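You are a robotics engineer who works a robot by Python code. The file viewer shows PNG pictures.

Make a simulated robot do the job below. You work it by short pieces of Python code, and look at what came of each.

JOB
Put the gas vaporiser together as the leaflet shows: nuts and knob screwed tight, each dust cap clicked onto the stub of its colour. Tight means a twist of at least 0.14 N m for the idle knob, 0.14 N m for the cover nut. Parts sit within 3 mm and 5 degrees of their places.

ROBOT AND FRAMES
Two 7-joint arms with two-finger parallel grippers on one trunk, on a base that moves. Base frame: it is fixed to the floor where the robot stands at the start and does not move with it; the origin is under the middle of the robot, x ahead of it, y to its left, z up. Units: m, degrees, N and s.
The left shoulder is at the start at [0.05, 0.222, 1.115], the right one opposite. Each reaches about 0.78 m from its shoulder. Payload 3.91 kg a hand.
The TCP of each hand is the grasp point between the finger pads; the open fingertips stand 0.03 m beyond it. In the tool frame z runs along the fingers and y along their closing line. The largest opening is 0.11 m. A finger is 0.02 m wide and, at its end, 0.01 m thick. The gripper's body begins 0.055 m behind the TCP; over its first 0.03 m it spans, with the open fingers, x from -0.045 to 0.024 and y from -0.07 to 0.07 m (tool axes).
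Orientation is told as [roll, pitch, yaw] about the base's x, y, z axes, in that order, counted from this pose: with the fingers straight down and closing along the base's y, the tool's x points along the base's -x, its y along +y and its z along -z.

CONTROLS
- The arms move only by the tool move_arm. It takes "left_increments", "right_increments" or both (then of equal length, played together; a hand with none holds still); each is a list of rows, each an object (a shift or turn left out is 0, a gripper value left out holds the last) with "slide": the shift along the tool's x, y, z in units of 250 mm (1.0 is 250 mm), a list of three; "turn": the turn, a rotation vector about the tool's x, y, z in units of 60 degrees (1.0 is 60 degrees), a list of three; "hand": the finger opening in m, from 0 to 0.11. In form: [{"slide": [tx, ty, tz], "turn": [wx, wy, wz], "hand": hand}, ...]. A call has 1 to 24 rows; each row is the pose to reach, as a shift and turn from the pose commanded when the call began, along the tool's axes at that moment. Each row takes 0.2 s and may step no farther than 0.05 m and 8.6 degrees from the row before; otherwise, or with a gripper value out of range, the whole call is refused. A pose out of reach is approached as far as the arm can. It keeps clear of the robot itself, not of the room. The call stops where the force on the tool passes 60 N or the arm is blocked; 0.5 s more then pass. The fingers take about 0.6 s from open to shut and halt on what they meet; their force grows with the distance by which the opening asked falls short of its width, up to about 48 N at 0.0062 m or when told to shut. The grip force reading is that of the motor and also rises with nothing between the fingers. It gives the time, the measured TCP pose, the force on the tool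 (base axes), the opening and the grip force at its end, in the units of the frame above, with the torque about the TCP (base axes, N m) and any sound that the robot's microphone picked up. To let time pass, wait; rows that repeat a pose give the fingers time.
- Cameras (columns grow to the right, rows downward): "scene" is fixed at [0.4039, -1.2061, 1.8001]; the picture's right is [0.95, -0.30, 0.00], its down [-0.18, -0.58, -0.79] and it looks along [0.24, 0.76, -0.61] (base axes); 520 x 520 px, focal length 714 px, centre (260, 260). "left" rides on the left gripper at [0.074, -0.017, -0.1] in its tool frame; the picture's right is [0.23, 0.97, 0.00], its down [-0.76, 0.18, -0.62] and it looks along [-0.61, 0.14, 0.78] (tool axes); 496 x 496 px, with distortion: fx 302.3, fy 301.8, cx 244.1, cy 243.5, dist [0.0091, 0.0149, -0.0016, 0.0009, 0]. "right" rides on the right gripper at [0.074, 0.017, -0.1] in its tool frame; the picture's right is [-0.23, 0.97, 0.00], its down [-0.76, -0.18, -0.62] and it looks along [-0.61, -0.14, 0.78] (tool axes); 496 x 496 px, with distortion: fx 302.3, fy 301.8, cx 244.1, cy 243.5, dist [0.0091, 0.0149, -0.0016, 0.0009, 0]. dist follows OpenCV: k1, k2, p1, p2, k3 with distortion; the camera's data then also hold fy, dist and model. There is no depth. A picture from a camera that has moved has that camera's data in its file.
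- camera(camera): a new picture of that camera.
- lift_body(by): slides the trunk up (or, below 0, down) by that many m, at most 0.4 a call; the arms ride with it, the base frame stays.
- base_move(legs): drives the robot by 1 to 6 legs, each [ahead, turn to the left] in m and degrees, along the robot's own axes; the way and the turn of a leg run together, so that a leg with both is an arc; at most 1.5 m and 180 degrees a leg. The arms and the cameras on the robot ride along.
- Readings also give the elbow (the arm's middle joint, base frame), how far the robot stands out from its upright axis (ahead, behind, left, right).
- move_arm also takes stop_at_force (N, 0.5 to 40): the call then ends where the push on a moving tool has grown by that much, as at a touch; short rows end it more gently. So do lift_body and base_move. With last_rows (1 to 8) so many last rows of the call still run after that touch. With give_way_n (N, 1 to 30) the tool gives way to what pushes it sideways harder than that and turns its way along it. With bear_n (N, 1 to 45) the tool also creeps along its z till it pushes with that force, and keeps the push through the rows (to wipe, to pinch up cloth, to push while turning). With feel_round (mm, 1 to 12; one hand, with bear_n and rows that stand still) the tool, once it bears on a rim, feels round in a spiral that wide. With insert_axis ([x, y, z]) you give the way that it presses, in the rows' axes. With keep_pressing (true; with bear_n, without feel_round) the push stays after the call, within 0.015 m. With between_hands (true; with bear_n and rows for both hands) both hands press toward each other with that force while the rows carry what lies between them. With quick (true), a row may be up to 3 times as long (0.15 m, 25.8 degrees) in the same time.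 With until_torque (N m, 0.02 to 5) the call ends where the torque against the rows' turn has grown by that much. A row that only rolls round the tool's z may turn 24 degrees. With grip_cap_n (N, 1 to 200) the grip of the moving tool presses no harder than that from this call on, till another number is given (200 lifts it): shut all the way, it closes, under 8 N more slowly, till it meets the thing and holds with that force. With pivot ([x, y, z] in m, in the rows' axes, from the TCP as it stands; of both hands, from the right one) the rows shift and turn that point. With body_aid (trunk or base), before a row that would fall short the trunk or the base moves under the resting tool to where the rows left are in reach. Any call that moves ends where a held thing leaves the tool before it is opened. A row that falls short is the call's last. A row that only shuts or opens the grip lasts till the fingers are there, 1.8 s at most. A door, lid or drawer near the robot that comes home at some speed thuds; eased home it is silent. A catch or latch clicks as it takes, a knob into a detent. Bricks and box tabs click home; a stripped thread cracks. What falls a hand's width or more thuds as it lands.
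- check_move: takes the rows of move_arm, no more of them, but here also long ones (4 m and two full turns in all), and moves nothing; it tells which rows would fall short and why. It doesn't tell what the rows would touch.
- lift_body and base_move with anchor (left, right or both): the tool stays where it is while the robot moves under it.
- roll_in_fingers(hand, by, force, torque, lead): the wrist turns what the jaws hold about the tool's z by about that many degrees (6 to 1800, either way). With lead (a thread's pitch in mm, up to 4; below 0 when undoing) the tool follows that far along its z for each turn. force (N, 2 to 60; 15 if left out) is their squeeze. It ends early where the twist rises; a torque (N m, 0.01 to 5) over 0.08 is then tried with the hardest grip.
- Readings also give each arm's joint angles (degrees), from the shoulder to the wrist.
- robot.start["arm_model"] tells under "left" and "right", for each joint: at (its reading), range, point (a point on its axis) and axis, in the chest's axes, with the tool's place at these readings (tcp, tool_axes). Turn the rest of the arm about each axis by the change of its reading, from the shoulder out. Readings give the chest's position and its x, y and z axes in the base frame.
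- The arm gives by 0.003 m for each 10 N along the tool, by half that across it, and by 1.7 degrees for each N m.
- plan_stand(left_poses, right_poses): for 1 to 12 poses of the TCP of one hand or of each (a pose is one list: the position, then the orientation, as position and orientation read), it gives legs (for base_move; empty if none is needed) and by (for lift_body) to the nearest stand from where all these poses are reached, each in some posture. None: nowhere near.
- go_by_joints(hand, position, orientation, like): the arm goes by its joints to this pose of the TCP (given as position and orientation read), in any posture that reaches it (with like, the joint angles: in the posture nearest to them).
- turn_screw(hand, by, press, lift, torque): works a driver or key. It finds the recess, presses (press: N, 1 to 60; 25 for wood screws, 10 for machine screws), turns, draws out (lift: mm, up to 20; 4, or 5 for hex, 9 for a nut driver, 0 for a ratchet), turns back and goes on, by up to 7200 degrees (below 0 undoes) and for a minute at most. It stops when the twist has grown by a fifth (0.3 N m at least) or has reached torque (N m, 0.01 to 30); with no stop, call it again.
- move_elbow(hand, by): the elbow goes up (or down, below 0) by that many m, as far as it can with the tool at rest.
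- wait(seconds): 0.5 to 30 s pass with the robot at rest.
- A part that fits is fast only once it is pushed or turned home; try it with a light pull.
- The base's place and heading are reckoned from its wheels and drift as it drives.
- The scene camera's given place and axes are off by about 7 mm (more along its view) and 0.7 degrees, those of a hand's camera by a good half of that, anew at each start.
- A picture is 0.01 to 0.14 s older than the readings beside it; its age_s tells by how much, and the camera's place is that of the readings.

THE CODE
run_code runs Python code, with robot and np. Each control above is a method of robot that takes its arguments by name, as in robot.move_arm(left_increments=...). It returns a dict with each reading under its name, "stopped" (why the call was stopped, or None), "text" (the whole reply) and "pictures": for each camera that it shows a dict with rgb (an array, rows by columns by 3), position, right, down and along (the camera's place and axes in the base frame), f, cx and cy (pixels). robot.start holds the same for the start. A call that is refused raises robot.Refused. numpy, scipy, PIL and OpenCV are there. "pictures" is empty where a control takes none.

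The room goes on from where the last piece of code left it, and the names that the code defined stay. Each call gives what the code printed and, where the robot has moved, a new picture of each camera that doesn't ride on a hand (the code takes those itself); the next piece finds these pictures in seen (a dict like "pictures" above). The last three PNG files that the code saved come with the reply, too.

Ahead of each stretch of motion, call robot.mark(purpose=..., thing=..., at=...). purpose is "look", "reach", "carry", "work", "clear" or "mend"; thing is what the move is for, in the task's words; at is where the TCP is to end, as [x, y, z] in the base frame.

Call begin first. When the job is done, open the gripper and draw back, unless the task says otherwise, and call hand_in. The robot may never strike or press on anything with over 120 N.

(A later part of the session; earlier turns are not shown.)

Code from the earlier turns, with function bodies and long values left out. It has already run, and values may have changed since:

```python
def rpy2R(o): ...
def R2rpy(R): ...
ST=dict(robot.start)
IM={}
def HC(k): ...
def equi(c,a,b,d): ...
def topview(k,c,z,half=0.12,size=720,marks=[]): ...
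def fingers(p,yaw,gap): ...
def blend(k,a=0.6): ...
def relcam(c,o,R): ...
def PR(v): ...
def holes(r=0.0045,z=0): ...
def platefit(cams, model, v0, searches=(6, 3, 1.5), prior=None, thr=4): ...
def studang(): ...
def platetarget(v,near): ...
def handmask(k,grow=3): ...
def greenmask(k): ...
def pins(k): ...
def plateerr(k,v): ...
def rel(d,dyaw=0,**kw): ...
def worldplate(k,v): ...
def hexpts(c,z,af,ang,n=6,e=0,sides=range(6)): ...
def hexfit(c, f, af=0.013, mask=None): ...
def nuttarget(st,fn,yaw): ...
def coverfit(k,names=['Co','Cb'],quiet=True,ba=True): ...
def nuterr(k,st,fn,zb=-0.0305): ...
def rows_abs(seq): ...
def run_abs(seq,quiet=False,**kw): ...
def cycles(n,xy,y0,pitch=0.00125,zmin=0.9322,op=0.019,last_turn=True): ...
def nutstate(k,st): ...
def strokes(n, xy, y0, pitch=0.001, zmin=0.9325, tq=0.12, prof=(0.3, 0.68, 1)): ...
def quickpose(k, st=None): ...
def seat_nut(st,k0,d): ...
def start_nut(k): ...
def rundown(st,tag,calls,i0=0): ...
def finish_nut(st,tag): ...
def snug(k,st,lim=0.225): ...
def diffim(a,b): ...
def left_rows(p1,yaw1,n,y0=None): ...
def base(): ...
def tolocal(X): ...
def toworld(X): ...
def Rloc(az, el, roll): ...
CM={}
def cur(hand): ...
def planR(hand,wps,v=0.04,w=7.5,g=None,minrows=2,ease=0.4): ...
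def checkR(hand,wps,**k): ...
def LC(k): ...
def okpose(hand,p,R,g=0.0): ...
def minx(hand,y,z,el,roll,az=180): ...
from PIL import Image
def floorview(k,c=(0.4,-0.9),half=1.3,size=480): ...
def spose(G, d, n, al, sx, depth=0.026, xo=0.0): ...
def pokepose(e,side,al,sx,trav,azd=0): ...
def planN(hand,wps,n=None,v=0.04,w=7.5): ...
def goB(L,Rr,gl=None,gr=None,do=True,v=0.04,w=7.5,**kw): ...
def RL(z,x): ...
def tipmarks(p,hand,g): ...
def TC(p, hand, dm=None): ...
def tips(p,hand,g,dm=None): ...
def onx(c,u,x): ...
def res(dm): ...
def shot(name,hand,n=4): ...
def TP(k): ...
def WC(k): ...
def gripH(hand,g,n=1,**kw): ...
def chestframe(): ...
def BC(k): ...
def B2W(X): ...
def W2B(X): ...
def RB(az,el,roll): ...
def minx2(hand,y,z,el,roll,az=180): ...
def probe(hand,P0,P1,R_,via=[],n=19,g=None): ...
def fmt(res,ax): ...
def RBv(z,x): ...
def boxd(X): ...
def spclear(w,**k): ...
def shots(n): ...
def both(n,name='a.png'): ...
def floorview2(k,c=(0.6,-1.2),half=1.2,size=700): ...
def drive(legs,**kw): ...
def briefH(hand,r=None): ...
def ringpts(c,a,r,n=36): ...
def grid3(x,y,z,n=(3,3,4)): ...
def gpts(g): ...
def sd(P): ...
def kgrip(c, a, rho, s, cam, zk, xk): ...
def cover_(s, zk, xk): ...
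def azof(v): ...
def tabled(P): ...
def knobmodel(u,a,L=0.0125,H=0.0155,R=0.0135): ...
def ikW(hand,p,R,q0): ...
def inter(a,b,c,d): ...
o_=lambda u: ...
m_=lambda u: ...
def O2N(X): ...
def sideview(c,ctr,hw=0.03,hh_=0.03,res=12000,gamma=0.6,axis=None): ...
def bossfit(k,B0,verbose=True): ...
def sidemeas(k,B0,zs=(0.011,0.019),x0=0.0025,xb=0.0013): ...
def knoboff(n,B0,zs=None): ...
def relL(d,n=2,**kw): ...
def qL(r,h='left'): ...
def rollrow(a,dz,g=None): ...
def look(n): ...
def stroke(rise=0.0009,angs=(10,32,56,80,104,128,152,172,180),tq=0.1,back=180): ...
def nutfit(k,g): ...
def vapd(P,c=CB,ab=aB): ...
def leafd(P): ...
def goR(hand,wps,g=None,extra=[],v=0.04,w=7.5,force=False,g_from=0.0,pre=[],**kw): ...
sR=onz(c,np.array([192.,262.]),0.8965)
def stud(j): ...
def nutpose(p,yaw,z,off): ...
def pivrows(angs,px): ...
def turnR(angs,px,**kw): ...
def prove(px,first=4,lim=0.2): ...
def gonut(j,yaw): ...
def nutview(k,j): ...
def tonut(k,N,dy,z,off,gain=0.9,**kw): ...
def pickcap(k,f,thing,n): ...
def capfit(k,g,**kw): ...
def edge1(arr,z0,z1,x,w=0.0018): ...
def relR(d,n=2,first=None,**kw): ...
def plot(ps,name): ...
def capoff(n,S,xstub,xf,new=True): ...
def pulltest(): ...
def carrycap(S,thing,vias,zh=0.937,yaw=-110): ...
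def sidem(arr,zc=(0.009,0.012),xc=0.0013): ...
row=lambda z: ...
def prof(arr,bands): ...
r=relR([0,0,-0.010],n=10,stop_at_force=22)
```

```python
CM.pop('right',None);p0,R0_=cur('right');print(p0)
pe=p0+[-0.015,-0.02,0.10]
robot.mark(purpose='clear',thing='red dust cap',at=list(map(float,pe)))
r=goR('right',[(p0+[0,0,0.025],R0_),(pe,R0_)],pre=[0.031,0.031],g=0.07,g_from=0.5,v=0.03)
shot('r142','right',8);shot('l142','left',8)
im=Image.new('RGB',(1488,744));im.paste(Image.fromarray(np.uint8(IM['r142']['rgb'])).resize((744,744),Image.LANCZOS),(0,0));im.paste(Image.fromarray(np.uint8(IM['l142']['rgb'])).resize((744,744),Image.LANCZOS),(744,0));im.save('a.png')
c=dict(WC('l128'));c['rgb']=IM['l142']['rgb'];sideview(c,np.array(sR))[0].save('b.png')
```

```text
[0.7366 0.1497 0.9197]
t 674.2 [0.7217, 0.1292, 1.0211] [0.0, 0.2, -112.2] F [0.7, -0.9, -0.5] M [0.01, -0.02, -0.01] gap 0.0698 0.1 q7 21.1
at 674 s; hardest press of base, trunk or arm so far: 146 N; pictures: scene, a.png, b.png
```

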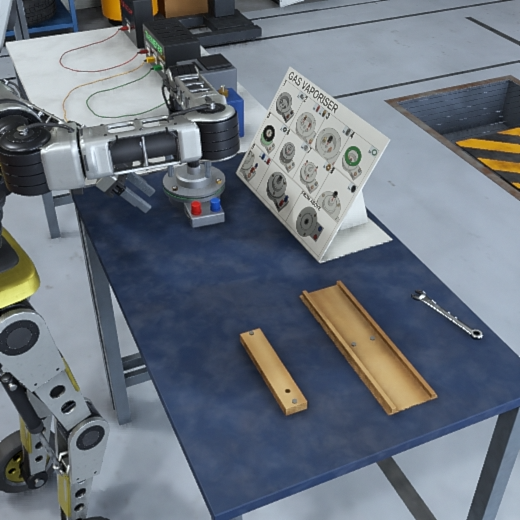

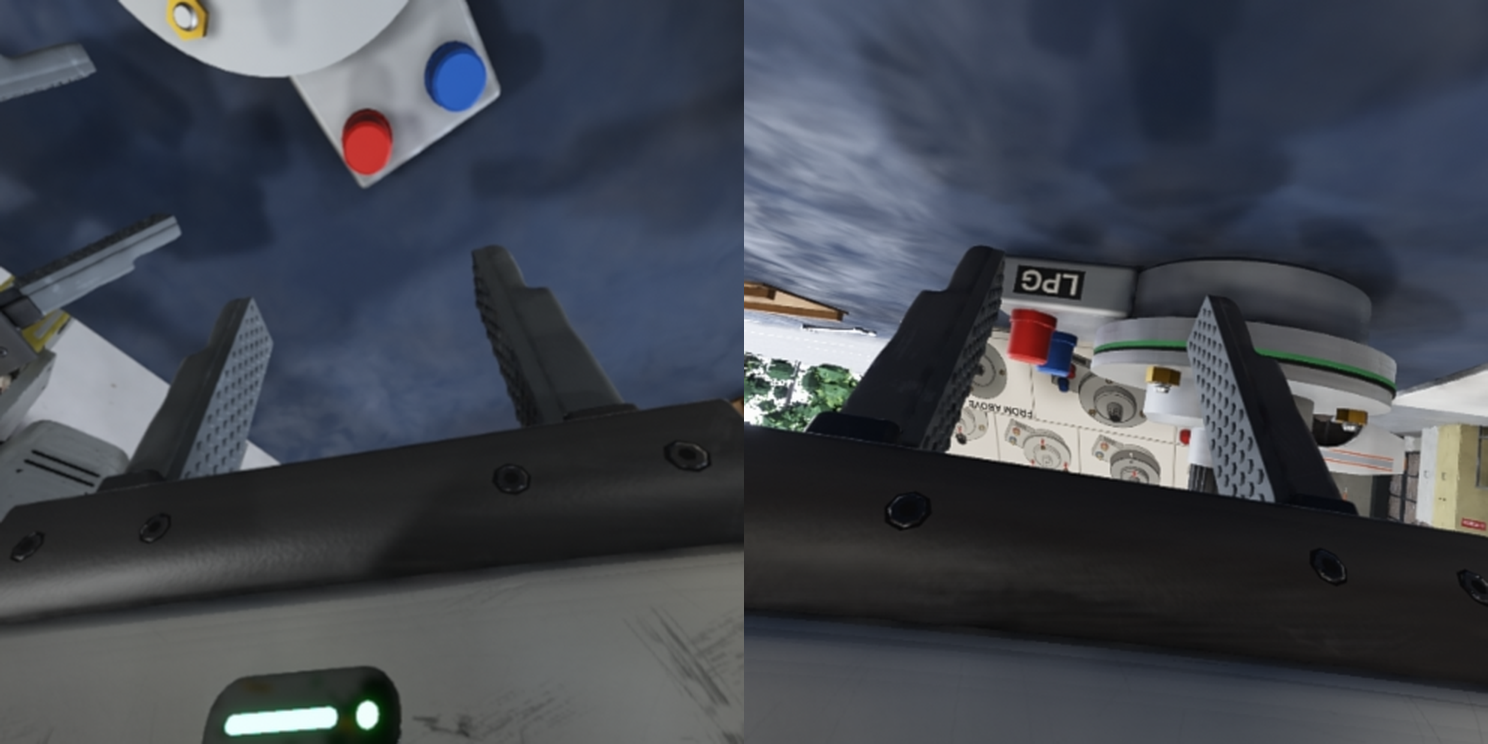

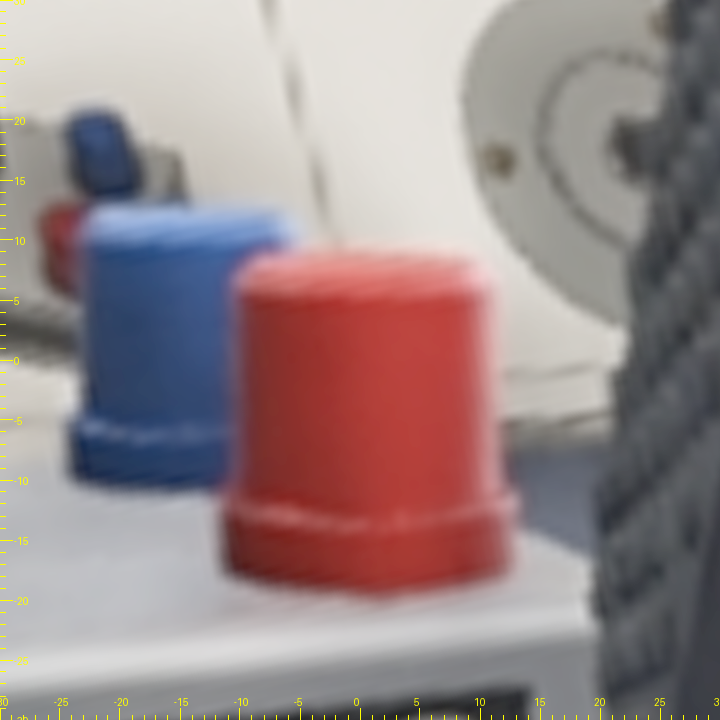

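```python
CM.pop('left',None);pl,Rl=cur('left');pr,Rr=cur('right');print(pl,R2rpy(Rl),ST['left_elbow'] if 'left_elbow' in ST else [k for k in ST])
Lw=[(pl+[-0.02,0.012,0.04],Rl),(np.array([0.57,0.30,1.04]),rpy2R([0,-30,-15]))]
Rw=[(pr+[-0.02,-0.06,0.015],rpy2R([0,0,-104])),(np.array([0.66,-0.08,1.05]),rpy2R([0,0,-85]))]
print(checkR('left',Lw));print(checkR('right',Rw))
```

```text
[0.6237 0.2181 0.9128] [  0.  -45.1 -20.8] [0.3526, 0.5157, 1.0617]
6 left hand would fall short: row 4, 5, 6 (row 4: joint 4 at its end (1 is at the shoulder); short by 0.007 m and 1.0 degrees; the last pose is in reach with the trunk moved by -0.1 m; with body_aid the robot looks for a place from which the rows are in reach)
8 every row is in reach
at 674 s; hardest press of base, trunk or arm so far: 146 N; pictures: scene
```

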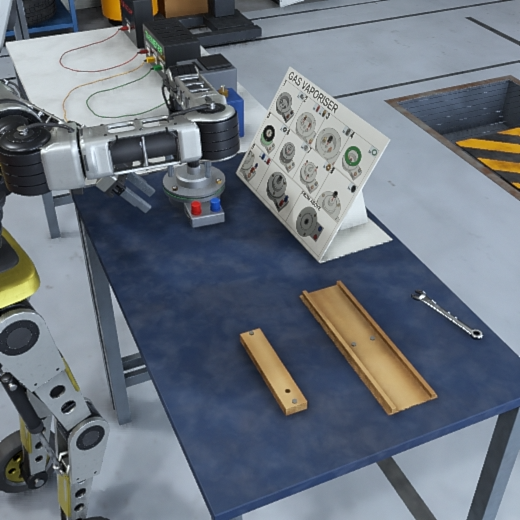

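```python
done=False
for pe,o in [([0.63,0.33,1.05],[0,-30,-20]),([0.65,0.35,1.06],[0,-30,-20]),([0.65,0.37,1.05],[0,-20,-20]),([0.67,0.39,1.05],[0,-20,-20])]:
    Lw=[(pl+[-0.008,0.012,0.04],Rl),(np.array(pe),rpy2R(o))]
    t=checkR('left',Lw);print(pe,t)
    if 'every row' in t: done=True;break
if done:
    robot.mark(purpose='clear',thing='gas vaporiser',at=[0.66,-0.08,1.05])
    r=goB(Lw,Rw,0.09,0.09)
    shot('l143','left',8);shot('r143','right',8)
    im=Image.new('RGB',(1488,744));im.paste(Image.fromarray(np.uint8(IM['l143']['rgb'])).resize((744,744),Image.LANCZOS),(0,0));im.paste(Image.fromarray(np.uint8(IM['r143']['rgb'])).resize((744,744),Image.LANCZOS),(744,0));im.save('a.png')
    s=np.mean([robot.camera(camera='scene')['pictures']['scene']['rgb'] for i in range(8)],0).astype(np.uint8)
    im=Image.new('RGB',(1560,780));im.paste(Image.fromarray(np.uint8(robot.start['pictures']['scene']['rgb'])).resize((780,780),Image.LANCZOS),(0,0));im.paste(Image.fromarray(s).resize((780,780),Image.LANCZOS),(780,0));im.save('b.png')
```

```text
[0.63, 0.33, 1.05] 7 every row is in reach
8 every row is in reach
t 676.9 left body [0.4096 0.1558 1.0498] pos [0.6301, 0.3291, 1.0498] [-0.4, -30.2, -19.8] F [0.0, 0.1, 0.2] gap 0.0902 0.1 q [65.6, 59.6, -66.5, 130.2, 66.9, -73.2, 31.4] chest [0.2841, 0.0602, 1.2309]
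t 676.9 right body [ 0.3182 -0.245   1.0494] pos [0.6601, -0.0809, 1.0494] [0.2, 0.7, -85.0] F [-0.5, -1.5, 0.4] gap 0.0895 0.0 q [97.5, 69.9, -96.3, 133.7, -87.6, 88.1, -14.3] chest [0.2841, 0.0602, 1.2309]
   None ["left joints allow a turn about the tool's z of: [210.0, -170.0]", "right joints allow a turn about the tool's z of: [180.0, -150.0]", 'hardest press of base, trunk or arm so far: 146 N', 'stops so far: 2']
at 677 s; hardest press of base, trunk or arm so far: 146 N; pictures: scene, a.png, b.png
```

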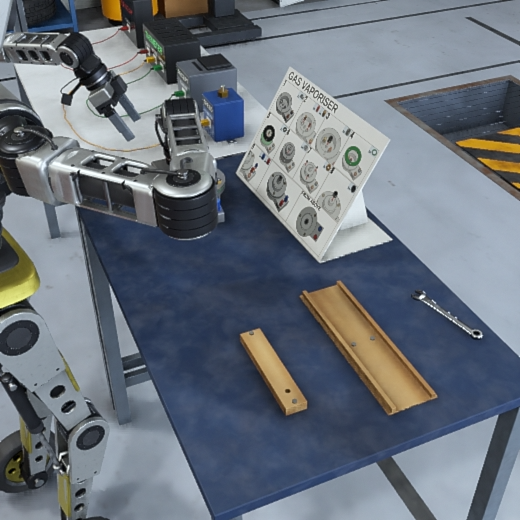

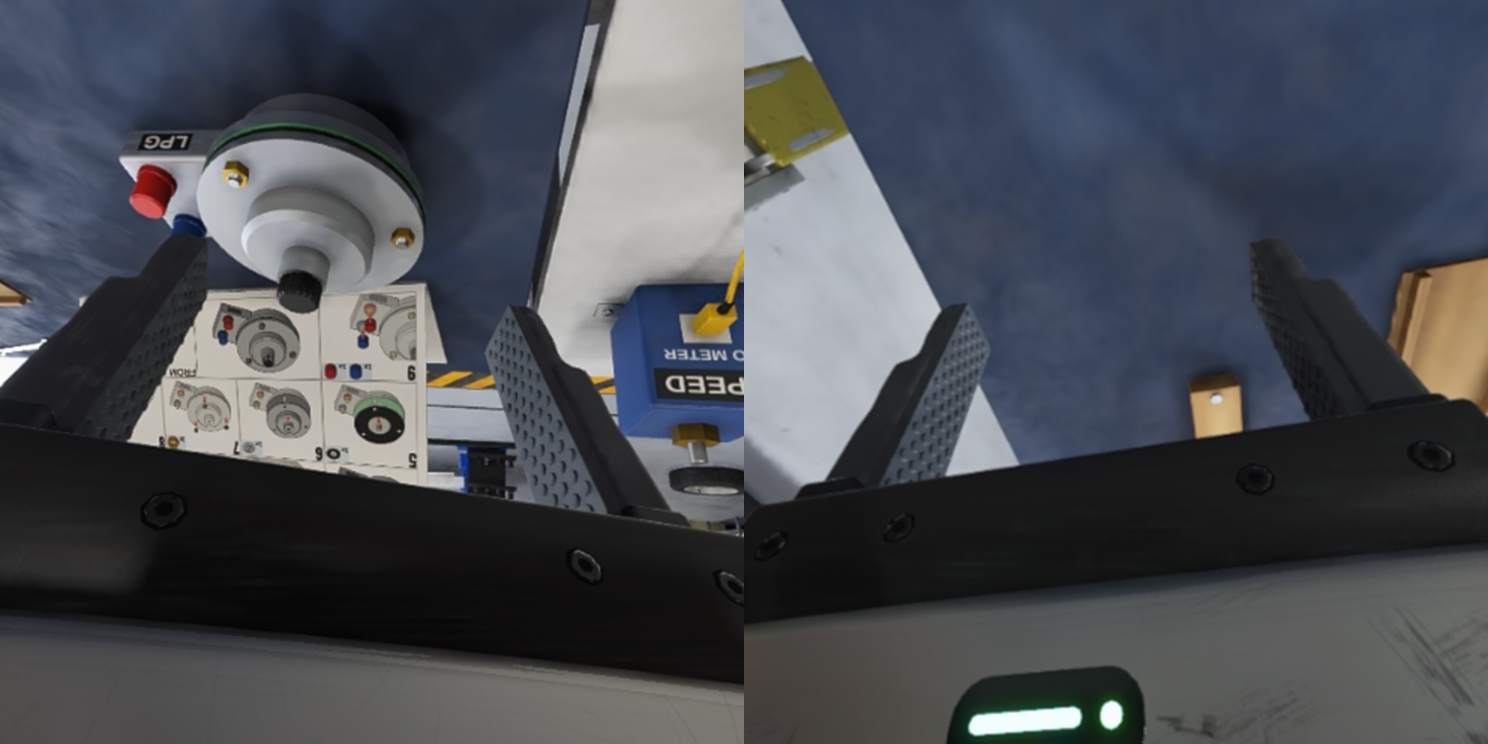

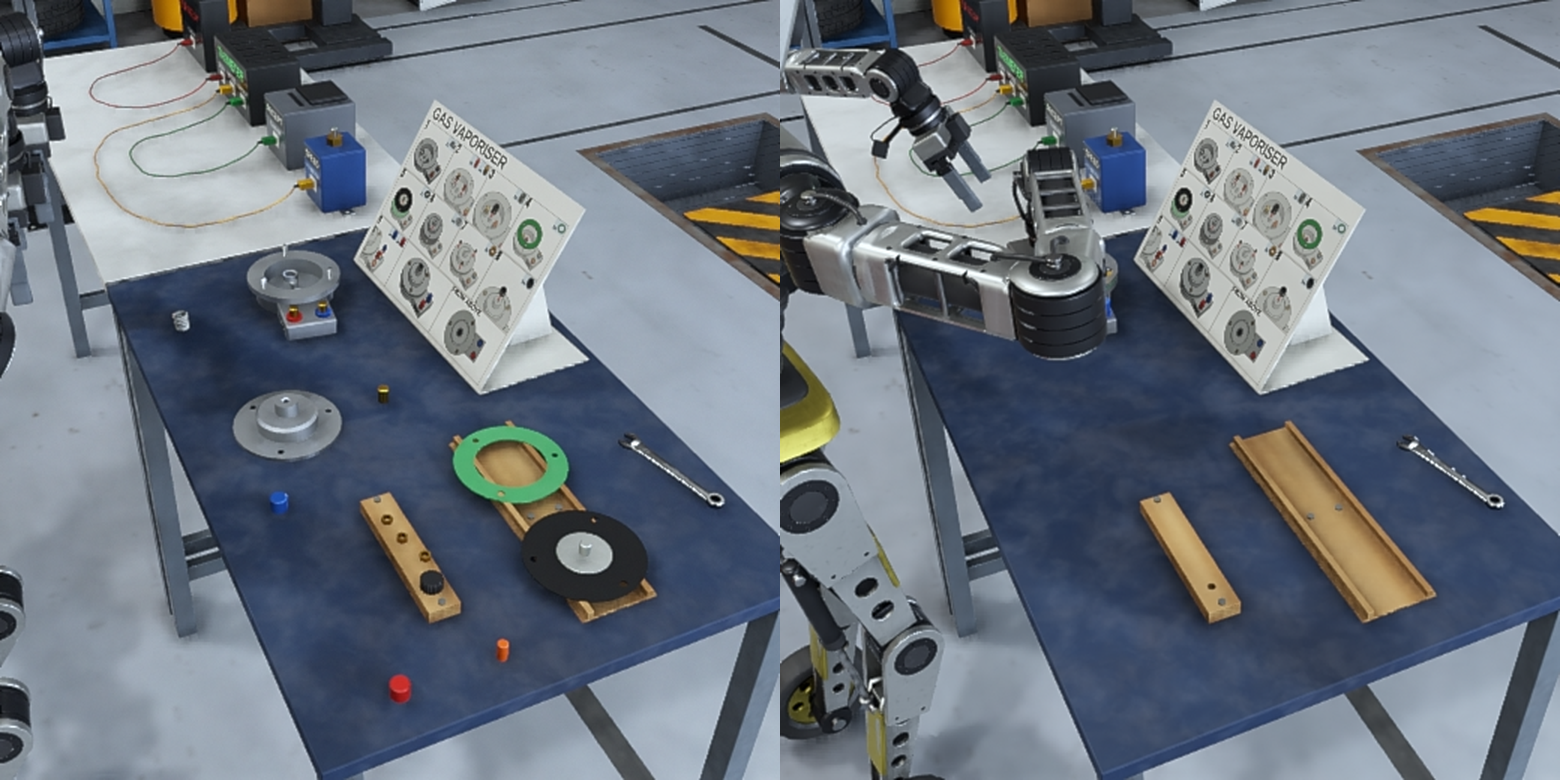

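Request:
hand_in()

```text
Handed in.
```

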